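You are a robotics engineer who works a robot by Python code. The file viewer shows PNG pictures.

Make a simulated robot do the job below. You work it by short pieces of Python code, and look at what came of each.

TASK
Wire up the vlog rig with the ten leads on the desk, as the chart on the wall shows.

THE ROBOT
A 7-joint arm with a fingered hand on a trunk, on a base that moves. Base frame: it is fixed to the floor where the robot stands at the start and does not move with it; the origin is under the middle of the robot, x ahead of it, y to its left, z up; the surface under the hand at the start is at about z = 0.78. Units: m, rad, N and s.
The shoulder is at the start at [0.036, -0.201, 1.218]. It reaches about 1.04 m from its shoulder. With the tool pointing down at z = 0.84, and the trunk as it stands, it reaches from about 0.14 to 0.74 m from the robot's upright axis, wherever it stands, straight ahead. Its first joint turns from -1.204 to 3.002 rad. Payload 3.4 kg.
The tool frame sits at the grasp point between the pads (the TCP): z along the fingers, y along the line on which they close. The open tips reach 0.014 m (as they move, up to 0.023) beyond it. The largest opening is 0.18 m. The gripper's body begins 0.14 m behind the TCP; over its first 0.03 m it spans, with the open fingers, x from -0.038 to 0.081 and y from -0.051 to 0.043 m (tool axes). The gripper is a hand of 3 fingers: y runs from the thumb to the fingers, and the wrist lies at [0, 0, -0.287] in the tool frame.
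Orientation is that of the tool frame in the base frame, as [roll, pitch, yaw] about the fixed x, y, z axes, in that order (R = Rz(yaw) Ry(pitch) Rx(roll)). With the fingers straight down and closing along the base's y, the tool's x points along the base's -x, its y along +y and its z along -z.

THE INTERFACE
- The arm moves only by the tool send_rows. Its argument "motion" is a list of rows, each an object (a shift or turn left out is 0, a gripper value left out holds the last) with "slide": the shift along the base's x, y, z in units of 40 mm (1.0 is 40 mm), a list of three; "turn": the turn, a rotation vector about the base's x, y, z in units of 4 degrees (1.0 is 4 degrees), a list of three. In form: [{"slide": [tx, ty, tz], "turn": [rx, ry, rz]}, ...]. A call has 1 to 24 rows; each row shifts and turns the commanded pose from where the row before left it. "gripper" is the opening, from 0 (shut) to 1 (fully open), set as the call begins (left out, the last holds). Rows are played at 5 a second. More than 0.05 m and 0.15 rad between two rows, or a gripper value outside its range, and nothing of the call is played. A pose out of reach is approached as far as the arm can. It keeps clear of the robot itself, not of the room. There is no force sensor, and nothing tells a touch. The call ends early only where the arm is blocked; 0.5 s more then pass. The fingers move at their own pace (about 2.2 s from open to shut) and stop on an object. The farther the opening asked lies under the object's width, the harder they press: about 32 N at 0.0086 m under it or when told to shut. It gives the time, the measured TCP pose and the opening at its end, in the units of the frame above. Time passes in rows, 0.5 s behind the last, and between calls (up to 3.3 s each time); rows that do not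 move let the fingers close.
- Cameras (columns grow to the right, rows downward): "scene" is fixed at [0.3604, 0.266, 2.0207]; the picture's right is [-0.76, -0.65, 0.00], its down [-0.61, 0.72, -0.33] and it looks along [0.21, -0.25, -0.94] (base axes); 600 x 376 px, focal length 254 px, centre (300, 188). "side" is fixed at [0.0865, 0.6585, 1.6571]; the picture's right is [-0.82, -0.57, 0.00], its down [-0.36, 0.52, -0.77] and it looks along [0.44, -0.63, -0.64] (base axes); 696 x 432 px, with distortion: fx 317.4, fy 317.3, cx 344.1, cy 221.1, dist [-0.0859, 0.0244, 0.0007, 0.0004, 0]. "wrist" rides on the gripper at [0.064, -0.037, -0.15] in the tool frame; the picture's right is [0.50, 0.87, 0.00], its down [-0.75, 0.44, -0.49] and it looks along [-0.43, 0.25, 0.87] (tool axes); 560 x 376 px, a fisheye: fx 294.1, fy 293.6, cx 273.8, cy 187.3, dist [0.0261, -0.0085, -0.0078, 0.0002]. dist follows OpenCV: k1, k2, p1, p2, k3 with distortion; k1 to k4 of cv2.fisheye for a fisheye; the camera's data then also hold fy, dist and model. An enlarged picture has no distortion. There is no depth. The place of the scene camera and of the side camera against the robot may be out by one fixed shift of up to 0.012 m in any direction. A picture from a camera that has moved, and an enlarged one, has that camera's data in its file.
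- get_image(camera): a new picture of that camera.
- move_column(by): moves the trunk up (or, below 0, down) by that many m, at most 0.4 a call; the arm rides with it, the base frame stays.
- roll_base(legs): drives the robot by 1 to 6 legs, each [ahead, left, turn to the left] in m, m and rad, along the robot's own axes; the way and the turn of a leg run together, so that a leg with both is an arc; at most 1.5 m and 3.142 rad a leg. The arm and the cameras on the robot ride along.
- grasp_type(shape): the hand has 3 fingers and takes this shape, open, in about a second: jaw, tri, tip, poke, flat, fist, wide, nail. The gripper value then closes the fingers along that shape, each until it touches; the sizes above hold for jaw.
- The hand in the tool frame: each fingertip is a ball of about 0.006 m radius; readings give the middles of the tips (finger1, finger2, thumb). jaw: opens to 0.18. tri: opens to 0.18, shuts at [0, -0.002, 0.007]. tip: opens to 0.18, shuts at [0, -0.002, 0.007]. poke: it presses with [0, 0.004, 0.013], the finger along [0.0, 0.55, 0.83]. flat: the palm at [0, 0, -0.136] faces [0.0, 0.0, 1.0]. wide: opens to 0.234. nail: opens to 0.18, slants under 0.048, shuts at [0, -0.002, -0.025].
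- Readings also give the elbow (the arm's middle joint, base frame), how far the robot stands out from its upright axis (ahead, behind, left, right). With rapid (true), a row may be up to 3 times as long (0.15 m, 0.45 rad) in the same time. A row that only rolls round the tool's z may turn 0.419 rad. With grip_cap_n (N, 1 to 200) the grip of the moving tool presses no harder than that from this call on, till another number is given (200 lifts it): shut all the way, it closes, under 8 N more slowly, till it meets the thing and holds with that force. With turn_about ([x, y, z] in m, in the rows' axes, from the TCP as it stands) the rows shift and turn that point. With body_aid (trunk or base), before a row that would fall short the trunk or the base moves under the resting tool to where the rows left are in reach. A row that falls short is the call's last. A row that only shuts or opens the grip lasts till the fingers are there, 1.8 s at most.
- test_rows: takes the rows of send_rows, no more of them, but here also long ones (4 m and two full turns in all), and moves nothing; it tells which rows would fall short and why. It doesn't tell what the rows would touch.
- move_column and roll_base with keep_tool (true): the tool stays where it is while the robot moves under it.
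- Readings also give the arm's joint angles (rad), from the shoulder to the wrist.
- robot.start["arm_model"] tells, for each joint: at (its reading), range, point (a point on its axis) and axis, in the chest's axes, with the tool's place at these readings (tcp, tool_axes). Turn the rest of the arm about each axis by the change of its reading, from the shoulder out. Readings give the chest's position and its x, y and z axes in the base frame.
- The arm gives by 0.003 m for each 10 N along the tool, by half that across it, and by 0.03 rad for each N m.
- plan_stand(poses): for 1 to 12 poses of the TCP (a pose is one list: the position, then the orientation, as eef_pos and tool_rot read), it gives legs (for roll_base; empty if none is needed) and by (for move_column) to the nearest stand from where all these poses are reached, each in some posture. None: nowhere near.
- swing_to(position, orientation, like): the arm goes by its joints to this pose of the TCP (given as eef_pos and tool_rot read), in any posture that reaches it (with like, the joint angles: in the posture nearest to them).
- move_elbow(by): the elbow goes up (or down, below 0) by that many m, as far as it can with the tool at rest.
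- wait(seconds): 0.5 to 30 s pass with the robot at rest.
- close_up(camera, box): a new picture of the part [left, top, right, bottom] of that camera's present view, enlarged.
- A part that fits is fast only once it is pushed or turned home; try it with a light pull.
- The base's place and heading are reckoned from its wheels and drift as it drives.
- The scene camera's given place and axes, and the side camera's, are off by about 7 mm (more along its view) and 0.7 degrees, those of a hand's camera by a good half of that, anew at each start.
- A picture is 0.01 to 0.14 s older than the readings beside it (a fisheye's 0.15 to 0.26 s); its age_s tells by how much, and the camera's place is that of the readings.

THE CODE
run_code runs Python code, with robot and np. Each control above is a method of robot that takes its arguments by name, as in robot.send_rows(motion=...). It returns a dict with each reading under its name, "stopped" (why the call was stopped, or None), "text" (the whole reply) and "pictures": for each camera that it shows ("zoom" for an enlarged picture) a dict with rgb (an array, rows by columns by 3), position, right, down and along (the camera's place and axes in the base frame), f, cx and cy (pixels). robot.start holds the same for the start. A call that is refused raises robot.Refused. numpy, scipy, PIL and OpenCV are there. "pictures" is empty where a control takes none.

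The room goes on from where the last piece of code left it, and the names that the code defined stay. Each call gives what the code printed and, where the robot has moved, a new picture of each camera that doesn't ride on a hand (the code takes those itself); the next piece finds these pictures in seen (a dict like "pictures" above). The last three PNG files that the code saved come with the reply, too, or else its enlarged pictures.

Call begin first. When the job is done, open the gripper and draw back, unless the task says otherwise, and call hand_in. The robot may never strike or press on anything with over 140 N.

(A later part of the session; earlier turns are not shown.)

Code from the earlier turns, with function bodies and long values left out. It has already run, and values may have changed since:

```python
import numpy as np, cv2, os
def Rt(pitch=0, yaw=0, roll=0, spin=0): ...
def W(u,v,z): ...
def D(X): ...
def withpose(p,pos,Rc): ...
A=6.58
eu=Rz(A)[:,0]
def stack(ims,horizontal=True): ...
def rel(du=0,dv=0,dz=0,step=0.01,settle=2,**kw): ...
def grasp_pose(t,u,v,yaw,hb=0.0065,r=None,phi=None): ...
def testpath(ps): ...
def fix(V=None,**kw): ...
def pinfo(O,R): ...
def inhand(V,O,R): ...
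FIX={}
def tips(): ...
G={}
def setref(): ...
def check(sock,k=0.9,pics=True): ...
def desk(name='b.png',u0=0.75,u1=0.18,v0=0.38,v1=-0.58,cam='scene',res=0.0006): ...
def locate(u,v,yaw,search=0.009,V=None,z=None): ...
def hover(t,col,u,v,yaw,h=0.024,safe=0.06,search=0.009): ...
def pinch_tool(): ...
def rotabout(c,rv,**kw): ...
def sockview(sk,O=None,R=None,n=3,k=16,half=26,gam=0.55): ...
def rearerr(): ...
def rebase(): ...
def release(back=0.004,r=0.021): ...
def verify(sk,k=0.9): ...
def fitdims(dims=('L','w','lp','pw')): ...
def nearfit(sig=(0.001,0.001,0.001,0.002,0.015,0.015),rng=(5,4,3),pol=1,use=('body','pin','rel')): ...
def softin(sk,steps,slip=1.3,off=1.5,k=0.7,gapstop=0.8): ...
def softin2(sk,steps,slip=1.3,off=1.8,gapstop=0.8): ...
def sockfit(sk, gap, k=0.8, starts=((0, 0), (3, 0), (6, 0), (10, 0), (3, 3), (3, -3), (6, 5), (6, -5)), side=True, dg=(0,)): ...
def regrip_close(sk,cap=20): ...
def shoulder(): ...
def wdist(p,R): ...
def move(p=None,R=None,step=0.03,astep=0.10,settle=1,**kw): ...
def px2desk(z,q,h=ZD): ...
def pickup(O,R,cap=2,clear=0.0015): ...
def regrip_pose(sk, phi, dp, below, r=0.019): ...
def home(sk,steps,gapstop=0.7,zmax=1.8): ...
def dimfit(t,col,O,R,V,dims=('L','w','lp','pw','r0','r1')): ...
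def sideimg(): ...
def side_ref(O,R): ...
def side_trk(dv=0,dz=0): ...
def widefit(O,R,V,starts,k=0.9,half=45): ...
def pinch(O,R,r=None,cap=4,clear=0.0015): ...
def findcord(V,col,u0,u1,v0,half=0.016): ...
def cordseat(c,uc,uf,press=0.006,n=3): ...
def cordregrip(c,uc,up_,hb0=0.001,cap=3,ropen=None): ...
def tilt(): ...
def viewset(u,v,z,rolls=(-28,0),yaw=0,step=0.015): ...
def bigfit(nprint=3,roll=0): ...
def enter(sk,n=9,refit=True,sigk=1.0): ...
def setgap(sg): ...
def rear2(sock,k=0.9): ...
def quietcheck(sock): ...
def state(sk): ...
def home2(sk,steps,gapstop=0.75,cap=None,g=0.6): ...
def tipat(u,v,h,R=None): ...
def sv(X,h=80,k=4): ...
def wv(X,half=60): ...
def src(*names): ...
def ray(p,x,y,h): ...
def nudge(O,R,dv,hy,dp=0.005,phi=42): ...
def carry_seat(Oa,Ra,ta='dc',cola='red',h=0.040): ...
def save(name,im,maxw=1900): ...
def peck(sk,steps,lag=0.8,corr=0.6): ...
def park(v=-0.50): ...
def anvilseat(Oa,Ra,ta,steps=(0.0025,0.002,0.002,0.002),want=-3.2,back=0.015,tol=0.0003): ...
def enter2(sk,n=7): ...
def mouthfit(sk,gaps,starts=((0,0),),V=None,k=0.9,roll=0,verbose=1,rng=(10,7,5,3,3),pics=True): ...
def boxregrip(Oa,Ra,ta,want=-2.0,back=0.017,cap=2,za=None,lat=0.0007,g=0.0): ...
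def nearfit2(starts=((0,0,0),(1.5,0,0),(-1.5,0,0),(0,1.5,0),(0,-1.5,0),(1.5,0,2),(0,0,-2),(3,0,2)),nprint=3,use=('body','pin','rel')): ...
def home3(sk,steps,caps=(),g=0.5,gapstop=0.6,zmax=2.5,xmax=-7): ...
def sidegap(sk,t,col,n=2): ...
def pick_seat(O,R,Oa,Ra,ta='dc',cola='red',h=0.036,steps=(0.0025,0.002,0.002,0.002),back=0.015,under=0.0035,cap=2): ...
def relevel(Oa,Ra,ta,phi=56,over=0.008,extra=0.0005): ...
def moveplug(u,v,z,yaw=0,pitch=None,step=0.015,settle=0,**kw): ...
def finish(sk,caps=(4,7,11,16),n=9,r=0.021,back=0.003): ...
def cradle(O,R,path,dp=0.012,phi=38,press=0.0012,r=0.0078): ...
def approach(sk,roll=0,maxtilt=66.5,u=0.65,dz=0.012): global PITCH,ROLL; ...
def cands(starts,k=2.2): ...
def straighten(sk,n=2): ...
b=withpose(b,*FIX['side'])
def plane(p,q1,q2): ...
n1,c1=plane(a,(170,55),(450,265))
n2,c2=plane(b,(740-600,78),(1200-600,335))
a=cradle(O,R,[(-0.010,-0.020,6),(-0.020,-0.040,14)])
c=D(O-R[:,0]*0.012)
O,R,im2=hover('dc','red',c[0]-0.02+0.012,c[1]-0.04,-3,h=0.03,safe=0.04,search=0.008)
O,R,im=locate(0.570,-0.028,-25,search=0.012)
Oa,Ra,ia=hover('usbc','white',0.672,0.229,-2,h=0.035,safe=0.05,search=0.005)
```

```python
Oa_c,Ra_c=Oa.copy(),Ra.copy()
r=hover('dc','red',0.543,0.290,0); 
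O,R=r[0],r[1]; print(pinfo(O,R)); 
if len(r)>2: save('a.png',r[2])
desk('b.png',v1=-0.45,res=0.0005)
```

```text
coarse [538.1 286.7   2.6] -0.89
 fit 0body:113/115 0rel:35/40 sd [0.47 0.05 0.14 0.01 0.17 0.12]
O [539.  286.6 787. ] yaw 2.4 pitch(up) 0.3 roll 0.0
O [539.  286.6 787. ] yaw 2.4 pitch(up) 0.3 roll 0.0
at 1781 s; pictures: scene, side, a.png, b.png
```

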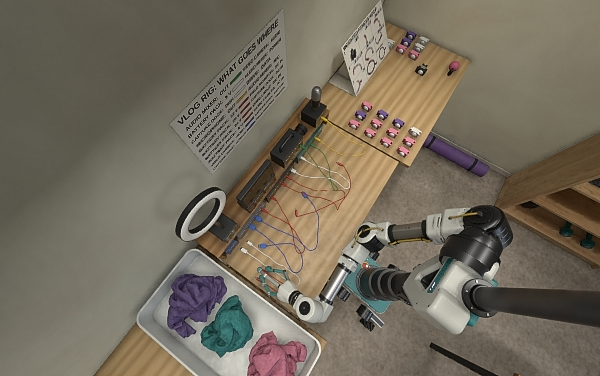

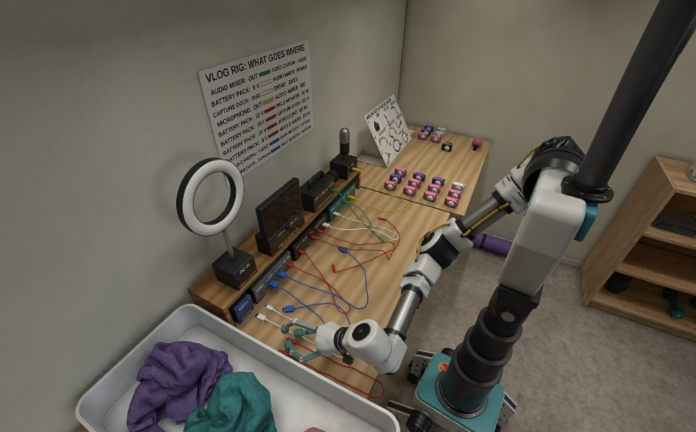

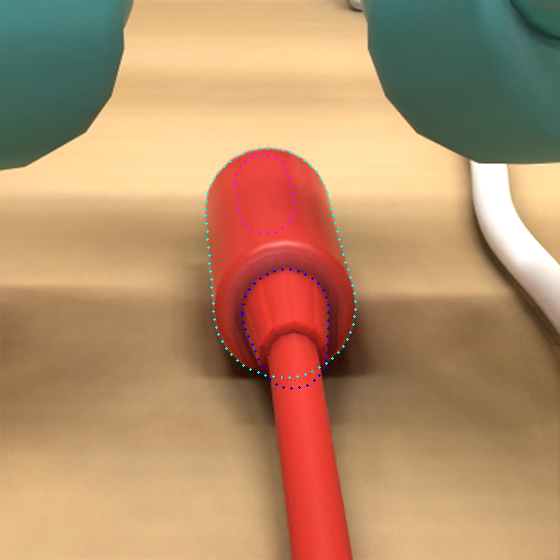

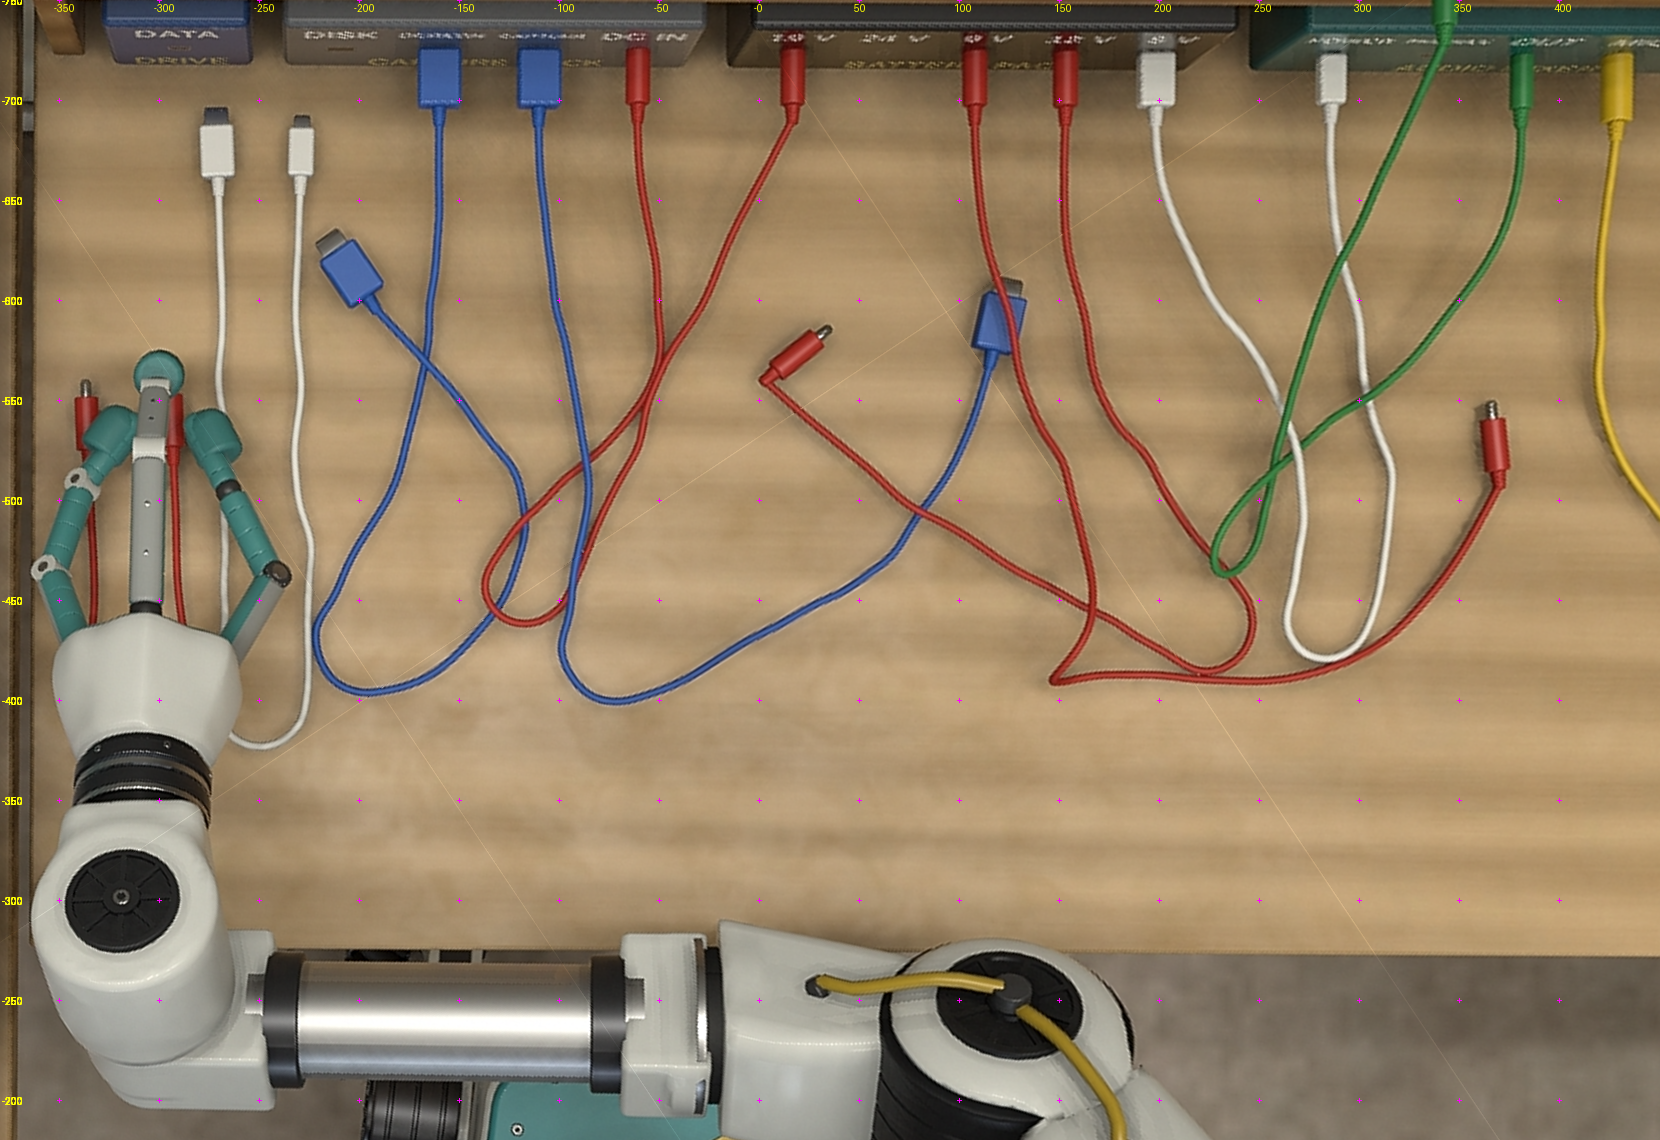

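```python
ok=pick_seat(O,R,Oa_c,Ra_c,ta='usbc',cola='white',back=0.012,under=0.0031,steps=(0.0025,0.002,0.0015,0.001)); print(ok)
```

```text
servo [ 1.15 -0.73 -0.61] [-0.24 -0.12 -0.07] 36
 servo [ 0.12 -1.06 -0.83] [-0.25 -0.07  0.01] 36
 servo [-1.59  0.52  0.62] [0.2  0.33 0.04] 36
 servo [ 0.73  0.31 -0.47] [ 0.06 -0.34  0.02] 35
 down (array([0.16, 0.27, 0.06]), array([-0.22,  0.11,  0.04])) [15.7 14.7 15.1]
 fit 0body:131/131 0rel:43/52 sd [0.42 0.03 0.07 0.01 0.14 0.09]
O [539.1 286.4 786.8] yaw 2.5 pitch(up) 0.2 roll -0.0
 fit 0body:44/49 0rel:32/39 sd [0.6  0.05 0.1  0.01 0.16 0.14]
balls in plug frame [[-20.1, 11.8, 1.0], [-12.9, 0.5, 13.7], [-18.9, -10.1, 1.1]]
[13.2  7.8 12.2] [ 0.09  0.55 -0.52]
1793.2 sc 224 O [541.1 285.8 801.9] yaw 0.7 pitch(up) 0.4 roll 0.0 [13.2  7.8 12.2] n 37
balls in plug frame [[-21.3, 11.8, 1.2], [-13.7, 0.5, 13.7], [-20.1, -10.1, 1.3]]
ok True
1796.7 sc 145 O [669.5 223.4 818. ] yaw -1.5 pitch(up) 0.7 roll 0.2 [12.5  7.8 12.2] n 54
balls in plug frame [[-19.9, 11.7, 2.1], [-12.8, 0.5, 13.5], [-19.3, -10.1, 1.1]]
 coarse [671.  222.3  -1.1] -0.46
 fit 0body:124/125 0rel:15/17 sd [0.44 0.04 0.15 0.61 0.25 0.14]
O [671.7 222.2 784.7] yaw -1.5 pitch(up) -0.4 roll 0.1
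  off anvil 0.20  h 1.94
1799.6 sides [12.5 12.2] top 7.8 z [6.8 5.4 7.2] 0.0123
  hand sank 1.64 off anvil 0.53 pads at 0.4
1801.4 sides [13.  11.3] top 7.8 z [7.1 5.4 6.9] 0.0118
  hand sank 2.56 off anvil 0.28 pads at 0.9
1802.3 sides [12.  12.2] top 8.8 z [6.3 6.3 6.4] 0.0118
  hand sank 3.88 off anvil 0.44 pads at -1.1
1803.4 sides [11.2 12.2] top 8.8 z [7.  6.3 6.4] 0.0125
  hand sank 4.46 off anvil 0.60 pads at -1.6
1804.0 sides [11.2 12.2] top 10.6 z [7.  5.8 6.4] 0.0126
1806.8 sc 183 O [679.9 224.3 814.1] yaw 1.3 pitch(up) -4.1 roll -0.1 [12.4  9.5 12.3] n 56
balls in plug frame [[-20.5, 10.8, -2.0], [-12.6, 1.1, 12.4], [-20.0, -10.0, -1.6]]
True
at 1807 s; pictures: scene, side, a.png, b.png, c.png
```

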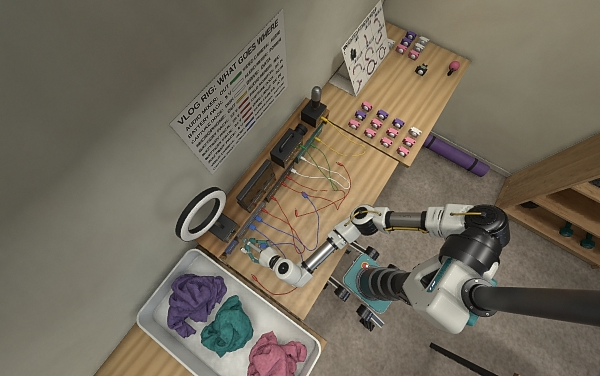

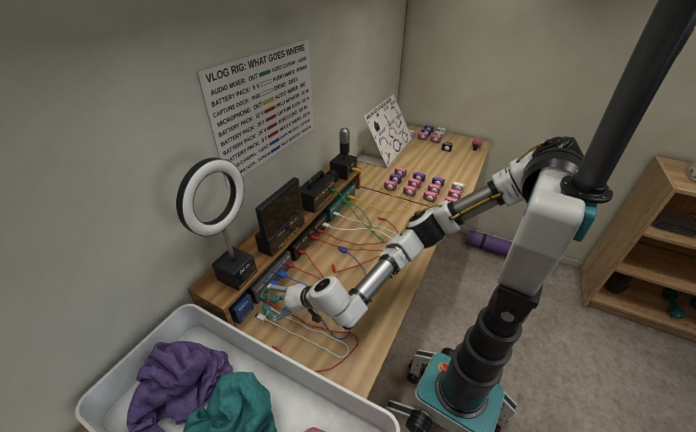

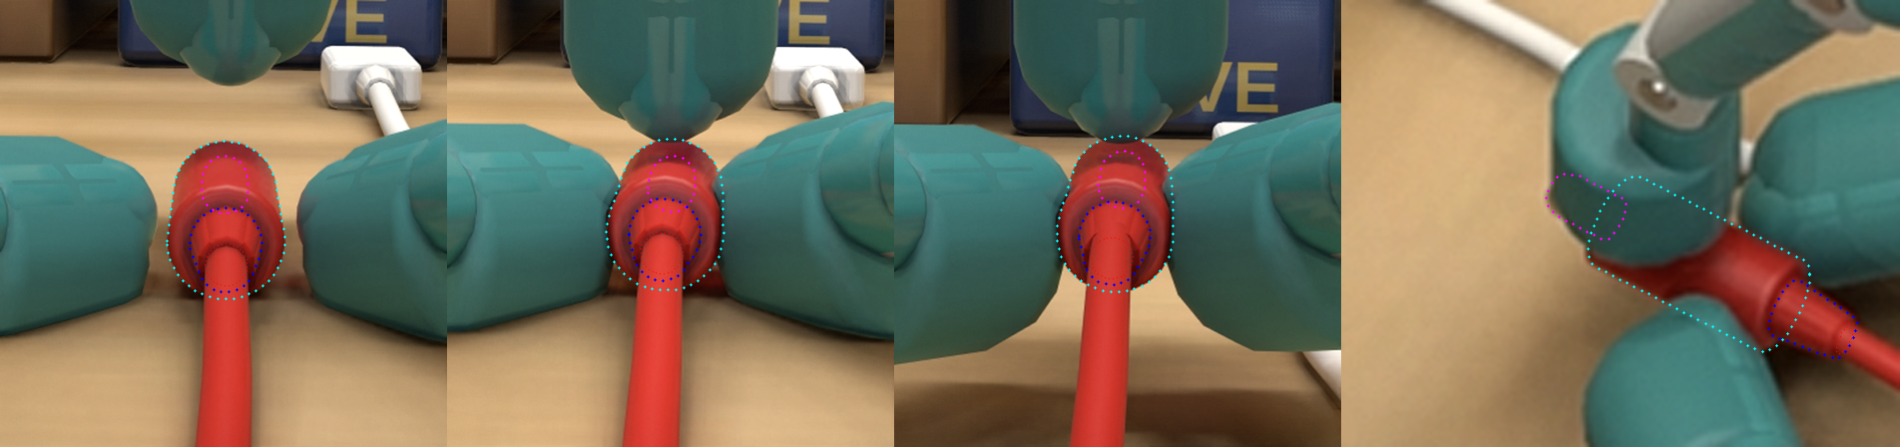

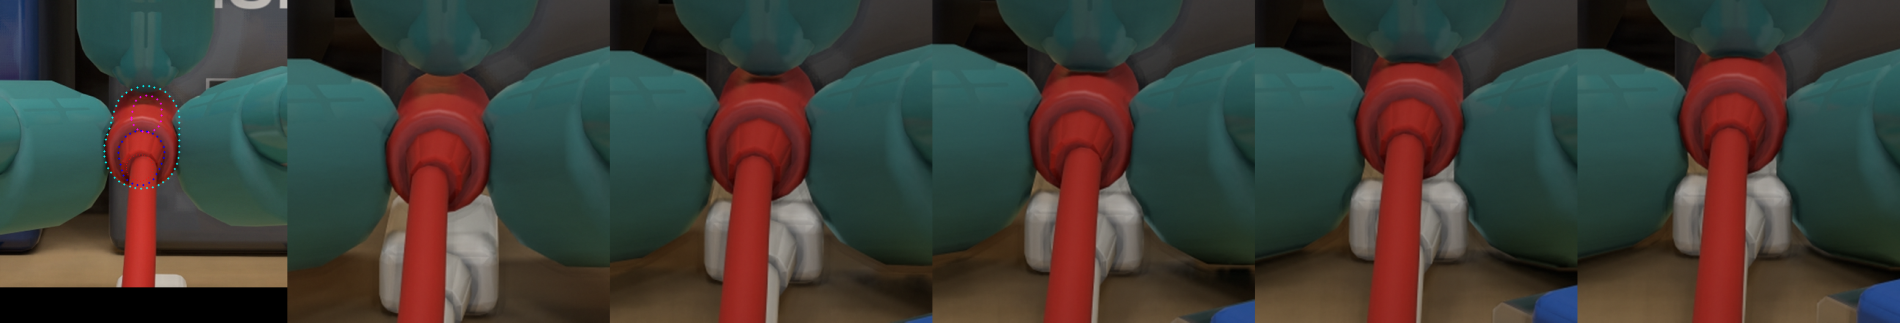

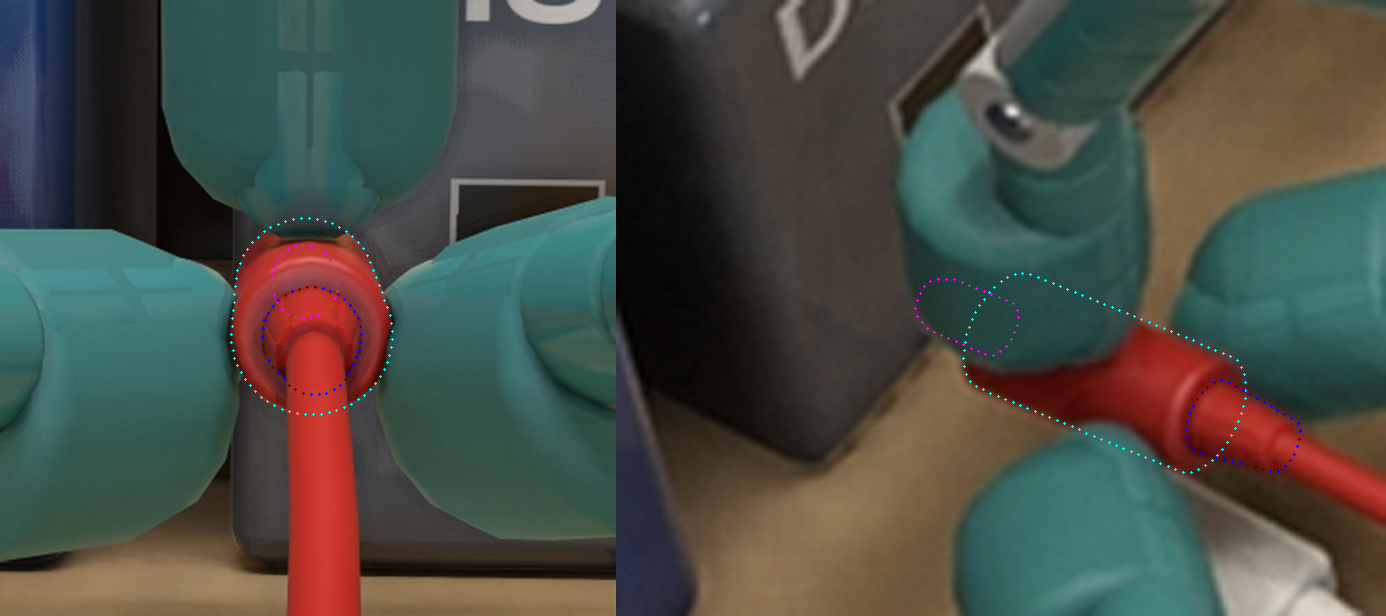

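```python
sk='batt.24'; ROLL=0; PITCH=0
rel(du=-0.03,dz=0.02,step=0.008)
moveplug(0.60,0.21,0.89,0,step=0.012)
moveplug(0.58,0.05,0.90,5,step=0.015,settle=1); print(tips())
moveplug(0.60,-0.04,0.87,12,step=0.015,settle=2); print(tips())
viewset(0.62,-0.05,0.84,yaw=15); save('a.png',bigfit()); desk('b.png',v1=-0.45,res=0.0005)
```

```text
[12.6  9.1 12.3]
[12.6  8.9 12.3]
n [77, 88]
 fit 0body:41/42 0rel:52/58 1body:40/40 1pin:27/27 2body:17/19 2pin:26/26 sd [0.1  0.06 0.05 0.01 0.15 0.15]
sc 459 O [621.2 -49.7 838.9] yaw 12.0 pitch(up) -2.7 roll 0.0
sc 446 O [621.2 -49.7 838.9] yaw 12.0 pitch(up) -2.7 roll -0.4
sc 443 O [621.2 -49.7 838.9] yaw 12.0 pitch(up) -2.7 roll 0.4
balls in plug frame [[-21.0, 11.3, -1.7], [-12.8, 0.5, 11.4], [-20.0, -10.6, -1.8]]
tilt 60.0
at 1821 s; pictures: scene, side, a.png, b.png
```

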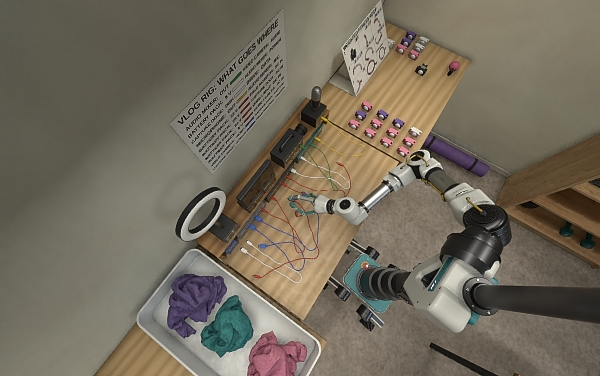

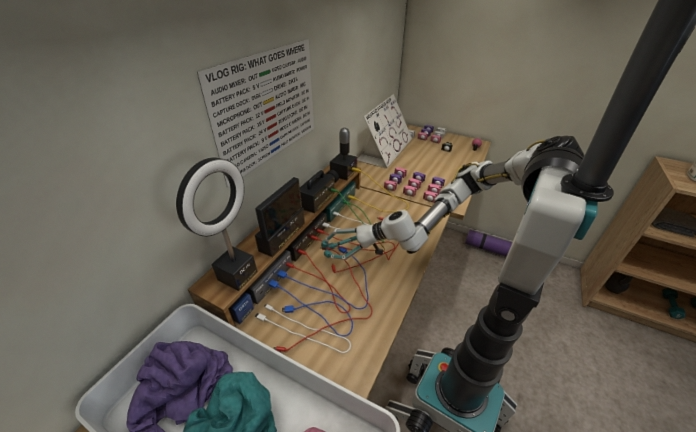

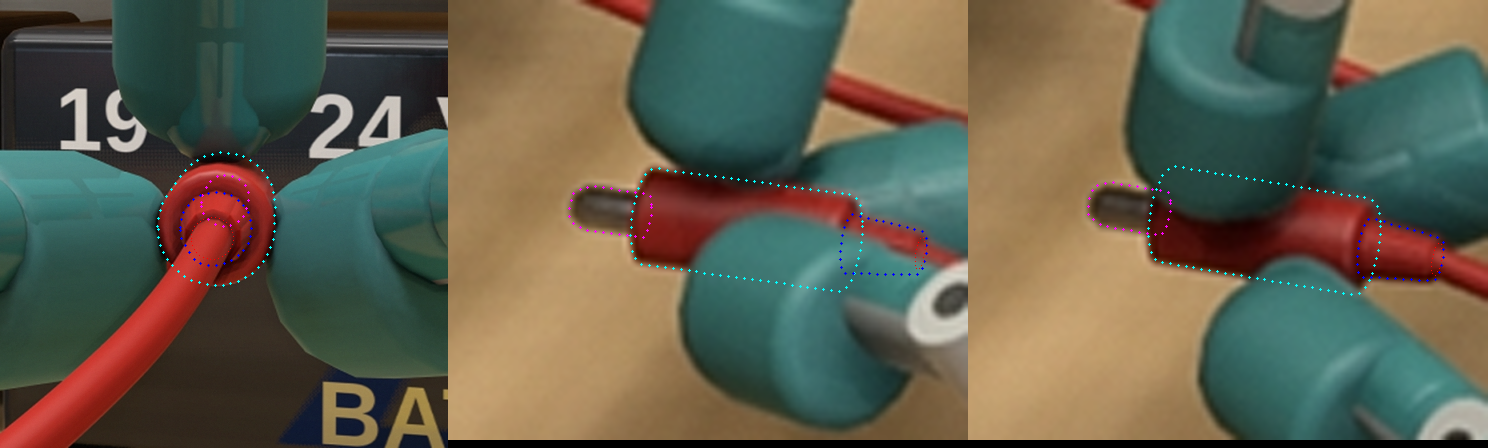

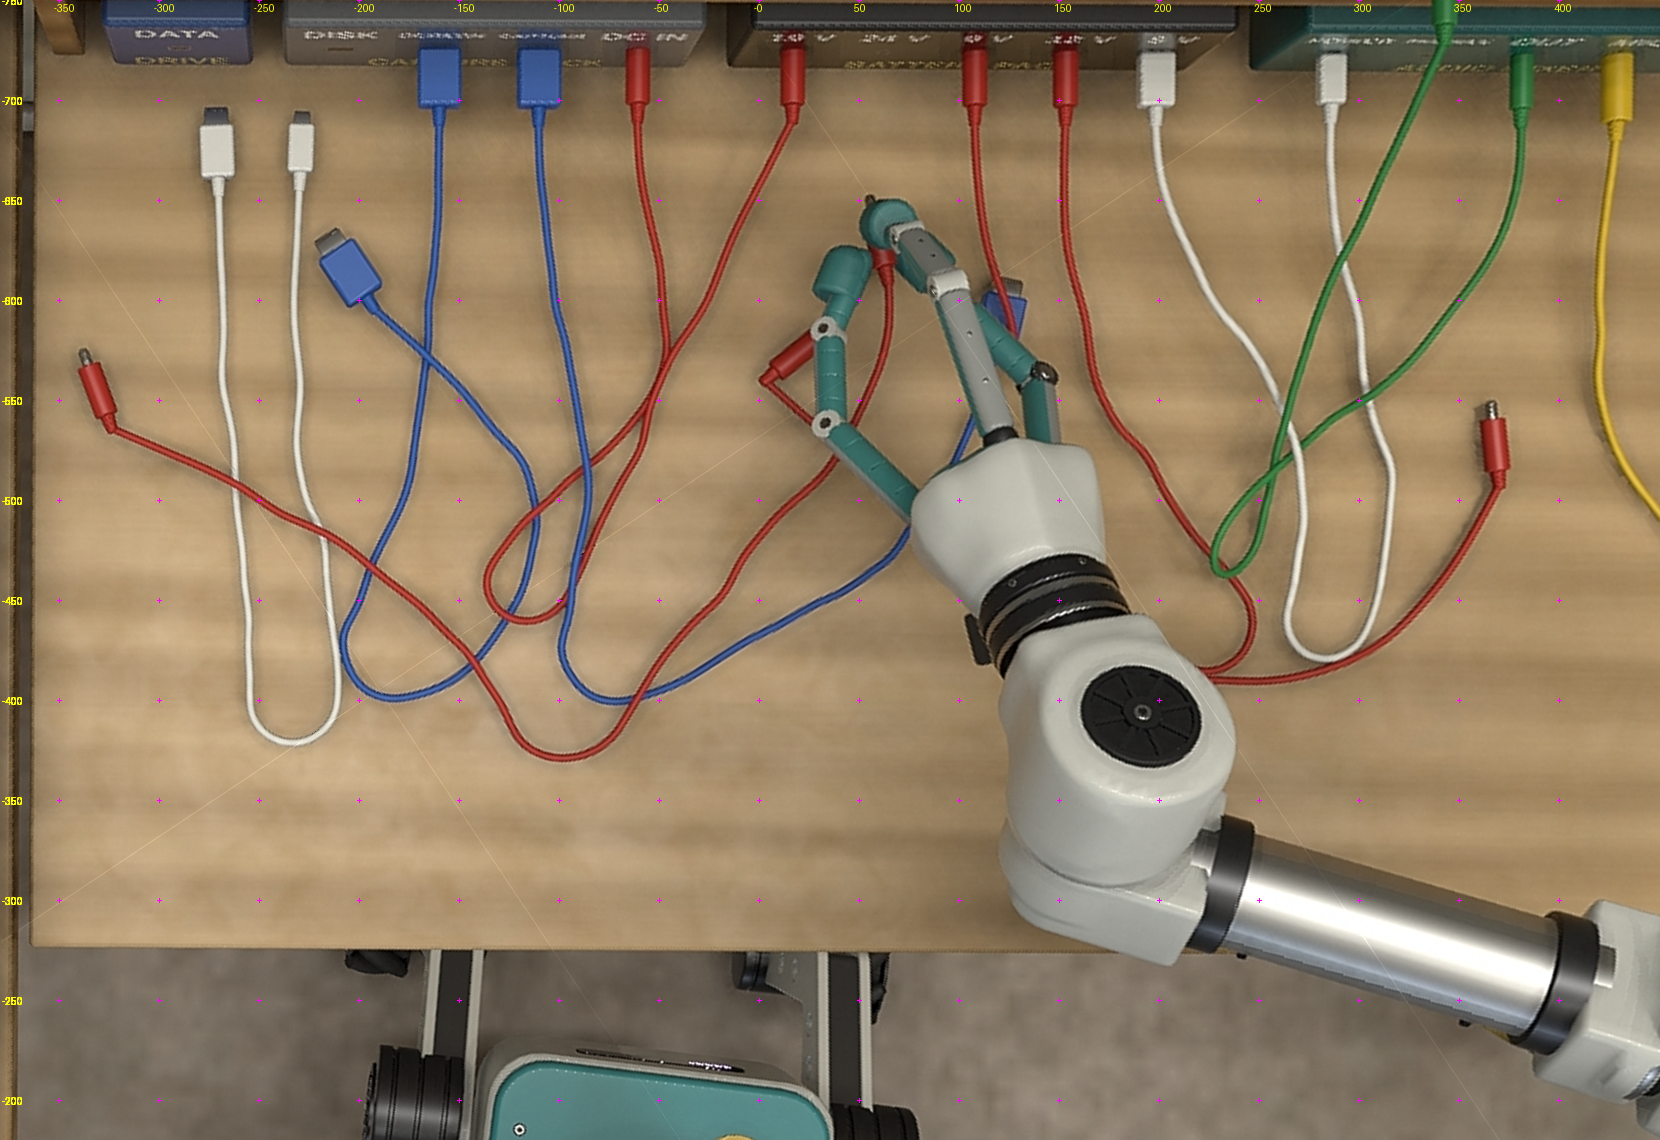

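```python
O1,R1=approach(sk,roll=10); res=cands([(0,0),(-1.5,-2),(1.5,2)]); save('b.png',G['im'])
```

```text
PITCH 0.0
1822.3 tip [-45.96   0.37  11.57] gap 55.0 ypr 0.6 0.1 9.3 rear shift left -0.01 up 0.08 (0.95) [13.   8.9 12.3] n 84
1824.3 tip [-12.07  -0.32  -0.52] gap 21.1 ypr -0.5 -0.1 10.4 rear shift left -0.40 up 0.21 (0.88) [13.   8.9 12.3] n 67
1825.8 tip [-4.21  0.06 -0.1 ] gap 13.2 ypr -0.1 0.1 10.0 rear shift left -0.37 up 0.18 (0.91) [13.   8.9 12.3] n 64
1826.5 tip [-3.17 -0.39  0.56] gap 12.2 ypr -0.1 0.1 10.1 rear shift left -0.34 up 0.16 (0.93) [13.   8.9 12.3] n 49
1827.2 tip [-2.08  0.01  0.53] gap 11.1 ypr -0.0 0.1 10.0 rear shift left -0.32 up 0.11 (0.94) [13.   8.9 12.3] n 50
1827.9 tip [-1.5   0.16  0.53] gap 10.5 ypr -0.1 0.1 10.1 rear shift left -0.19 up 0.03 (0.90) [13.   9.  10.6] n 51
1827.9 tip [-1.49  0.16  0.53] gap 10.5 ypr -0.1 0.1 10.1 rear shift left -0.19 up 0.03 (0.90) [13.   9.  10.6] n 51
sc 174 O [693.7 -58.9 816.9] yaw 0.9 pitch(up) 0.2 roll 10.1 tip [-1.4   0.54  0.6 ]
sc 173 O [693.7 -58.9 816.9] yaw 1.0 pitch(up) 0.0 roll 8.1 tip [-1.46  0.57  0.54]
sc 172 O [693.6 -58.9 816.9] yaw 0.9 pitch(up) 0.2 roll 12.0 tip [-1.56  0.55  0.62]
0 sc 175 O [693.7 -58.9 816.9] yaw 0.9 pitch(up) 0.2 roll 10.1 tip [-1.4   0.53  0.59]
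1 sc 177 O [694.2 -60.  815.6] yaw -1.6 pitch(up) -2.6 roll 10.1 tip [-0.96 -0.92 -1.16]
2 sc 176 O [693.7 -58.9 816.9] yaw 0.9 pitch(up) 0.2 roll 10.1 tip [-1.4   0.56  0.6 ]
at 1828 s; pictures: scene, side, a.png, b.png
```

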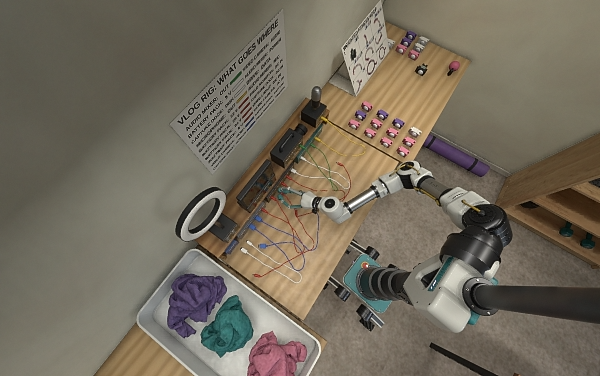

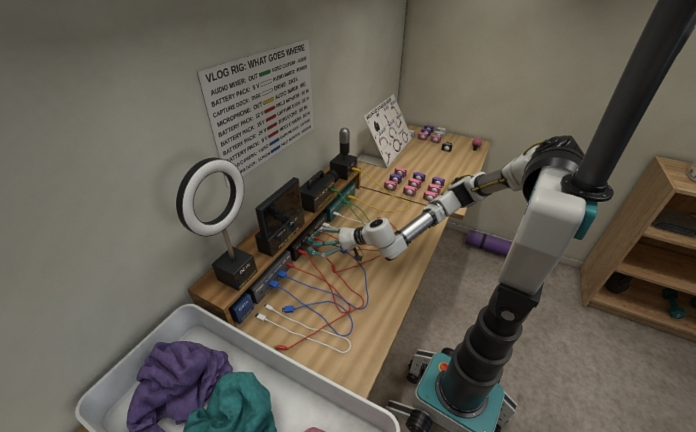

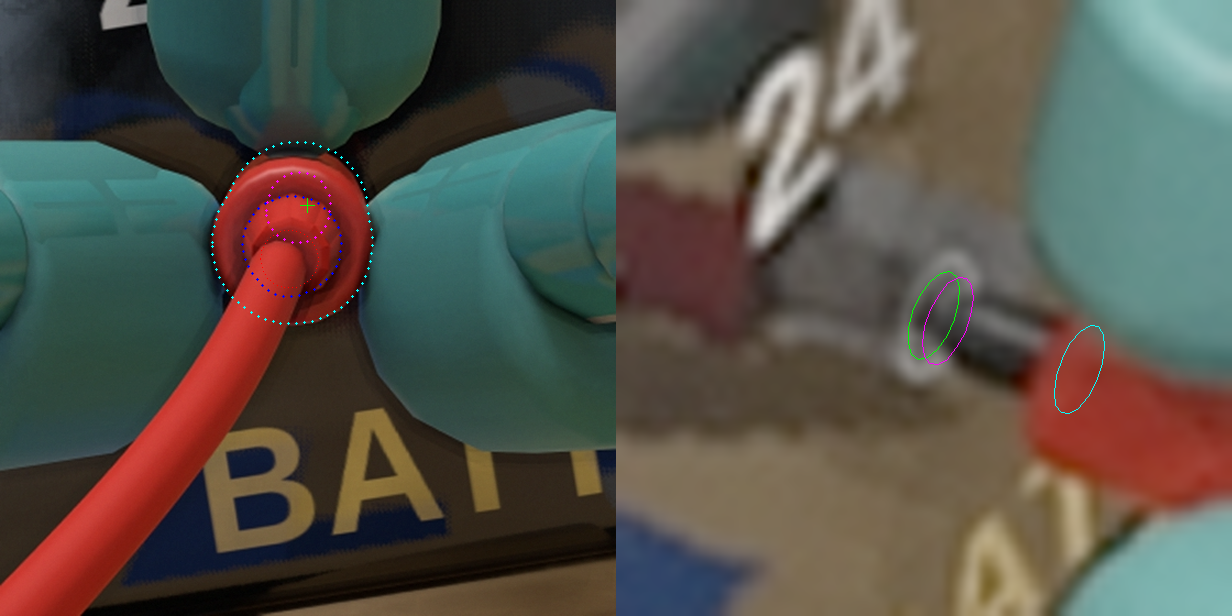

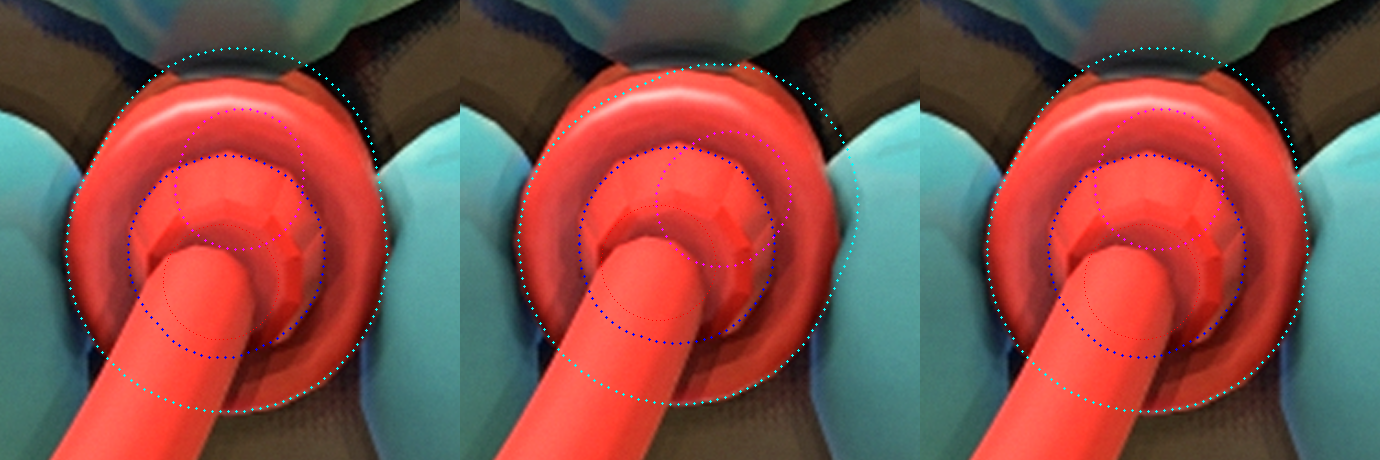

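```python
_,O1,R1=res[0]; G['H']=inhand(G['V'],O1,R1); setref(); check(sk,pics=False)
a=enter2(sk); b=mouthfit(sk,(5,6,7,8)); save('a.png',a); save('b.png',b)
```

```text
1827.9 tip [-1.4   0.54  0.6 ] gap 10.4 ypr 0.9 0.2 10.1 rear shift left -0.00 up -0.00 (1.00) [13.   9.  10.6] n 51
1828.6 tip [-1.96 -0.07  0.43] gap 11.0 ypr 0.9 0.2 10.1 rear shift left 0.46 up -0.14 (0.79) [12.5  8.6 12.1] n 49
1829.5 tip [-2.05 -0.17  0.3 ] gap 11.1 ypr 0.8 0.1 10.1 rear shift left 0.19 up 0.48 (0.91) [12.9  8.6 12.1] n 49
1830.2 tip [-2.01 -0.14  0.33] gap 11.0 ypr 0.9 0.2 10.1 rear shift left 0.26 up 0.10 (0.92) [12.9  9.  12.1] n 50
1830.9 tip [-1.85 -0.28 -0.38] gap 10.8 ypr 0.9 0.2 10.0 rear shift left 0.25 up 0.06 (0.97) [12.9  9.  12.1] n 52
   SIDE gap 10.8 (moved 0.0, z 0.0) ncc 1.00
1831.8 tip [-0.82  0.17 -0.28] gap 9.8 ypr 0.9 0.1 10.1 rear shift left 0.27 up 0.10 (0.91) [12.9  9.  12.1] n 52
   SIDE gap 9.9 (moved 1.0, z 0.8) ncc 0.99
1832.7 tip [ 0.08  0.69 -0.3 ] gap 8.9 ypr 0.9 0.2 10.1 rear shift left -0.02 up -0.37 (0.96) [12.9  9.  11.3] n 51
   SIDE gap 9.4 (moved 1.4, z 0.2) ncc 0.99
1833.6 tip [ 0.53 -0.07  0.3 ] gap 8.5 ypr 0.9 0.1 10.1 rear shift left -0.18 up -0.21 (0.88) [12.9  9.  11.3] n 53
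   SIDE gap 9.3 (moved 1.5, z 1.7) ncc 0.98
  blocked
balls in plug frame [[-21.0, 11.6, -1.2], [-13.6, 1.5, 11.8], [-19.6, -9.8, -1.0]]
1833.6 MOUTH sc 110 gap 8.7 4] yaw 1.7 pitch(up) 0.1 roll -0.0 rear [-0.79 -0.02] pads x -20.0 z 1.1 -2.5 top x -13.4
at 1834 s; pictures: scene, side, a.png, b.png
```

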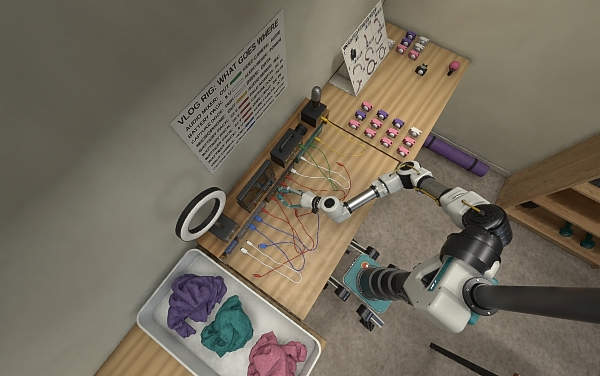

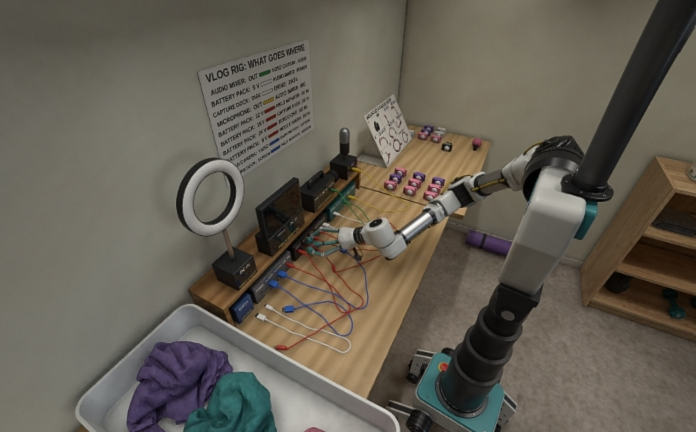

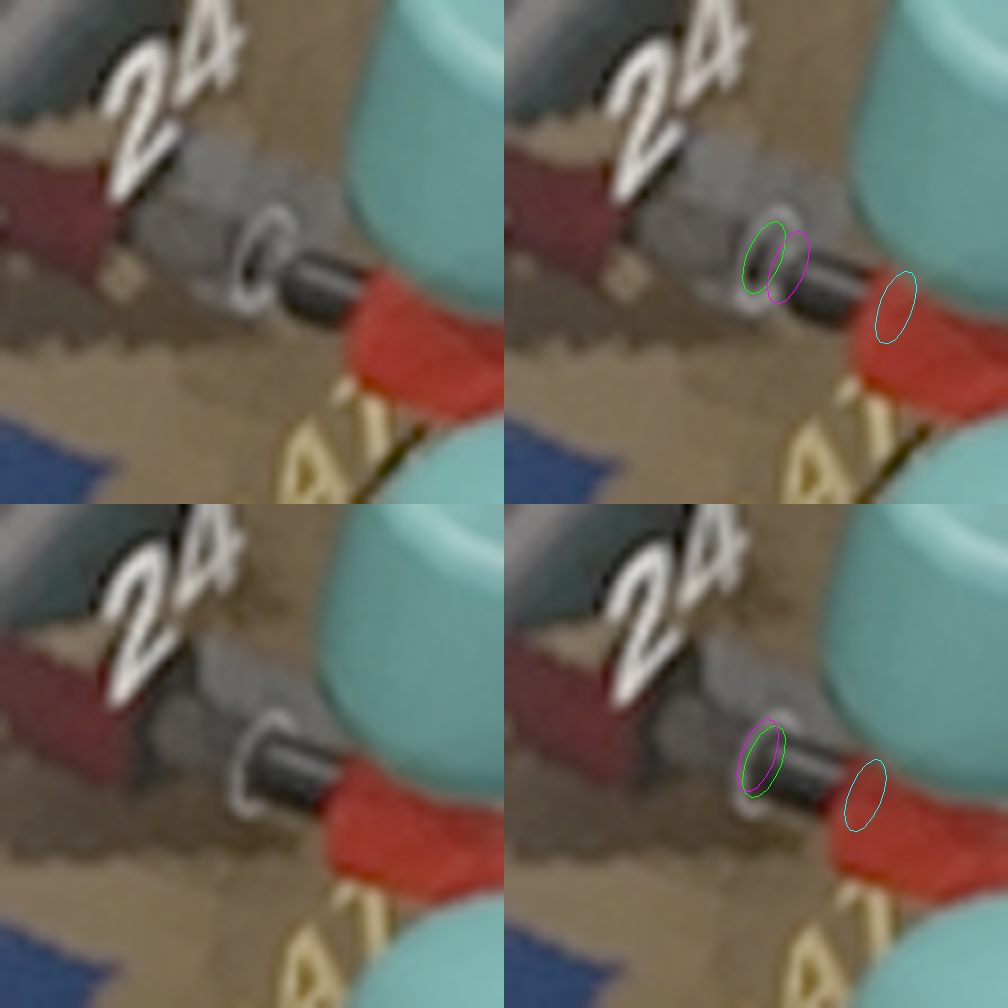

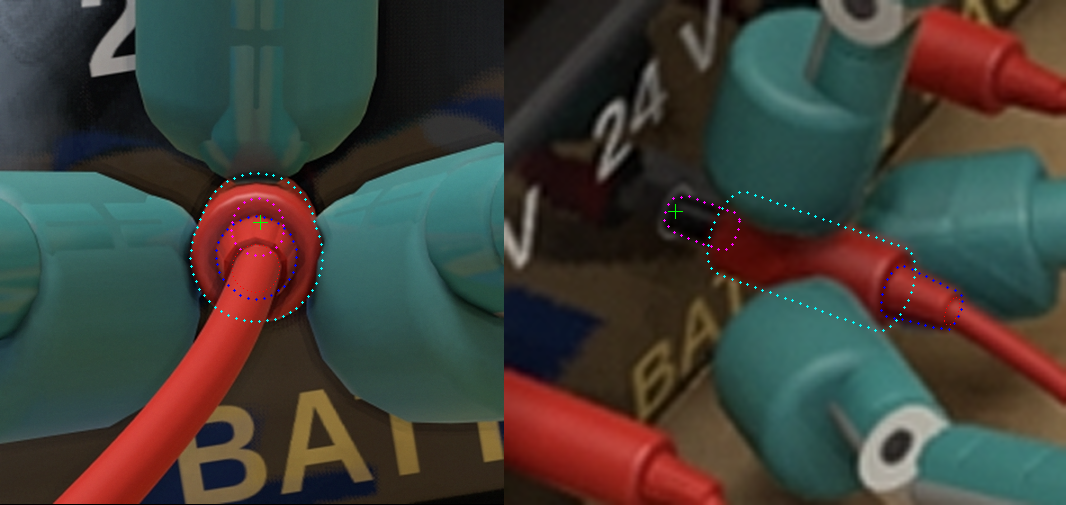

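```python
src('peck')
for i in range(2):
    rel(du=0.001,step=0.001,settle=3); gp=G['gap']; b=mouthfit(sk,(gp-2,gp-1,gp),roll=10); check(sk,pics=False)
save('b.png',b); save('a.png',sockview(sk,G['O'],G['R'],half=28,k=9))
```

```text
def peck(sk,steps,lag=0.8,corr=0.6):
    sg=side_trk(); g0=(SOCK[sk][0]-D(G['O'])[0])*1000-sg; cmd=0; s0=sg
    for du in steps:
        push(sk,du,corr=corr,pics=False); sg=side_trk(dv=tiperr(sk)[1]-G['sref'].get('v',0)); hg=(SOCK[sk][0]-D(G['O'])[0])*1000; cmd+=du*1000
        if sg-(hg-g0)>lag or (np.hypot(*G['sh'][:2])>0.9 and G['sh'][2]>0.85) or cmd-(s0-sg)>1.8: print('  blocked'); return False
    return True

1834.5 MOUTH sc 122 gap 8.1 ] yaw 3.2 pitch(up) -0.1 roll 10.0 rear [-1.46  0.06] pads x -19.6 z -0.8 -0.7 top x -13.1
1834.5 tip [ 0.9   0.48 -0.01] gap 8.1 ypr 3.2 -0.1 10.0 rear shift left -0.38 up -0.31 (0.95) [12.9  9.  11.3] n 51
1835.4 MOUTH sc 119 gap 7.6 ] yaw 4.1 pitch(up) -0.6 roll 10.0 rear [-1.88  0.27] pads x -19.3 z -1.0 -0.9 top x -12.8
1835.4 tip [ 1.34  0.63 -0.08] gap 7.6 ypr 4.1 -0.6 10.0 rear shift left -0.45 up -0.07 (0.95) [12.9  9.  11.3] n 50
at 1835 s; pictures: scene, side, b.png, a.png
```

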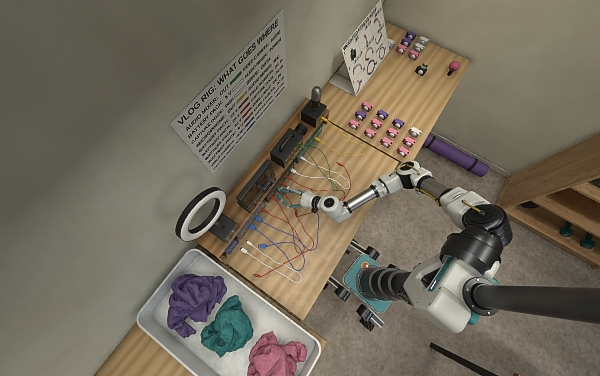

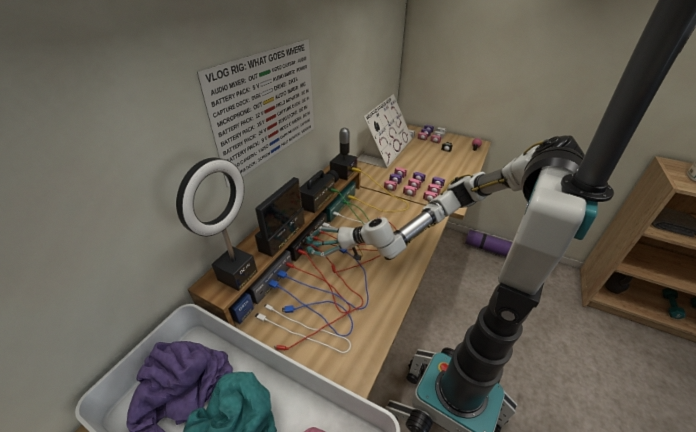

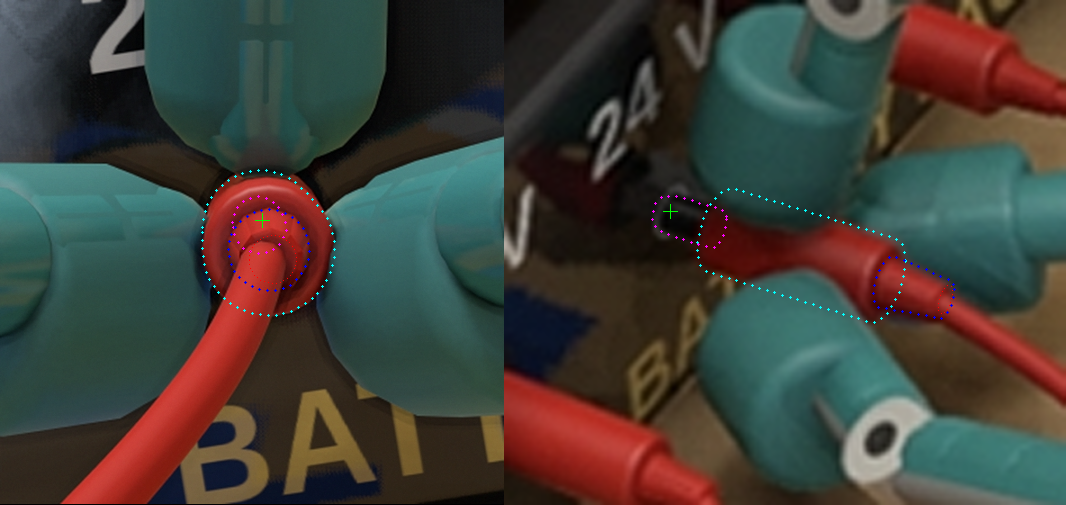

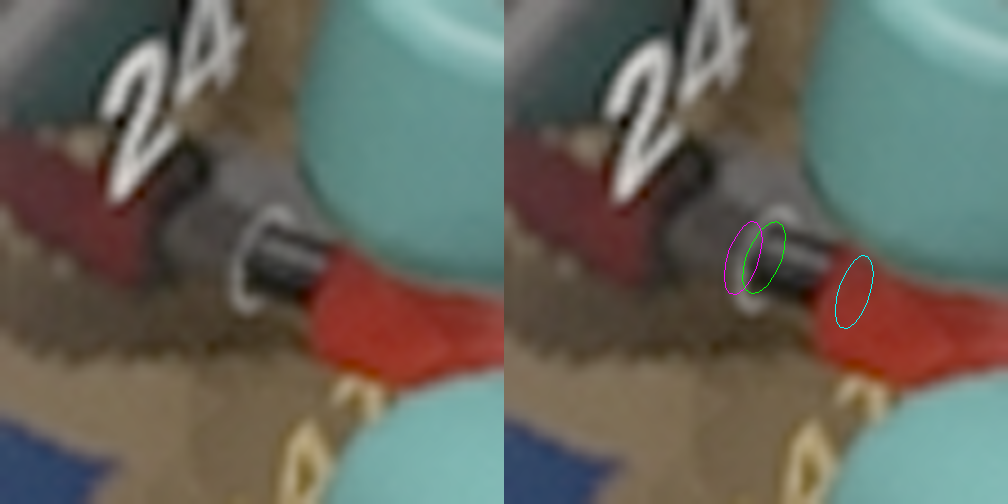

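```python
straighten(sk,n=3); ok=finish(sk); print(ok)
```

```text
1836.3 MOUTH sc 116 gap 7.2 ] yaw -0.8 pitch(up) 0.6 roll -0.0 rear [ 0.66 -0.24] pads x -19.3 z 1.0 -2.6 top x -12.5
1839.5 MOUTH sc 89 gap 7.3 3] yaw -3.2 pitch(up) 1.8 roll 0.1 rear [ 1.49 -0.82] pads x -19.8 z 3.0 -1.4 top x -14.7
1840.9 MOUTH sc 91 gap 6.9 3] yaw -1.2 pitch(up) 1.4 roll 0.0 rear [ 0.57 -0.65] pads x -19.3 z 2.4 -0.7 top x -14.5
1842.0 MOUTH sc 88 gap 6.4 3] yaw -1.6 pitch(up) 0.4 roll 0.0 rear [ 0.73 -0.17] pads x -18.8 z 2.6 -0.5 top x -14.0
1843.1 MOUTH sc 74 gap 5.3 3] yaw -0.5 pitch(up) 0.7 roll 0.0 rear [ 0.21 -0.3 ] pads x -18.7 z 2.8 -0.3 top x -13.8
1844.4 MOUTH sc 63 gap 4.1 3] yaw 0.3 pitch(up) 0.1 roll -0.0 rear [-0.12 -0.07] pads x -18.5 z 2.7 -0.1 top x -13.7
1845.5 MOUTH sc 62 gap 2.0 3] yaw 0.6 pitch(up) 1.9 roll -0.0 rear [-0.26 -0.89] pads x -19.5 z 2.9 0.6 top x -14.7
1846.7 MOUTH sc 49 gap 0.3 3] yaw 0.6 pitch(up) 0.1 roll -0.0 rear [-0.27 -0.06] pads x -18.0 z 2.9 0.4 top x -13.7
1848.2 MOUTH sc 38 gap -0.1 3] yaw 0.0 pitch(up) -0.9 roll 0.0 rear [-0.02  0.4 ] pads x -17.6 z 2.8 0.3 top x -13.5
VERIFY sc 233 O [704.2 -59.4 816.7] yaw -0.2 pitch(up) 0.5 roll 0.0 gap -0.0 [(231, np.float64(-0.1)), (230, np.float64(0.1))]
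True
at 1855 s; pictures: scene, side, a.png
```

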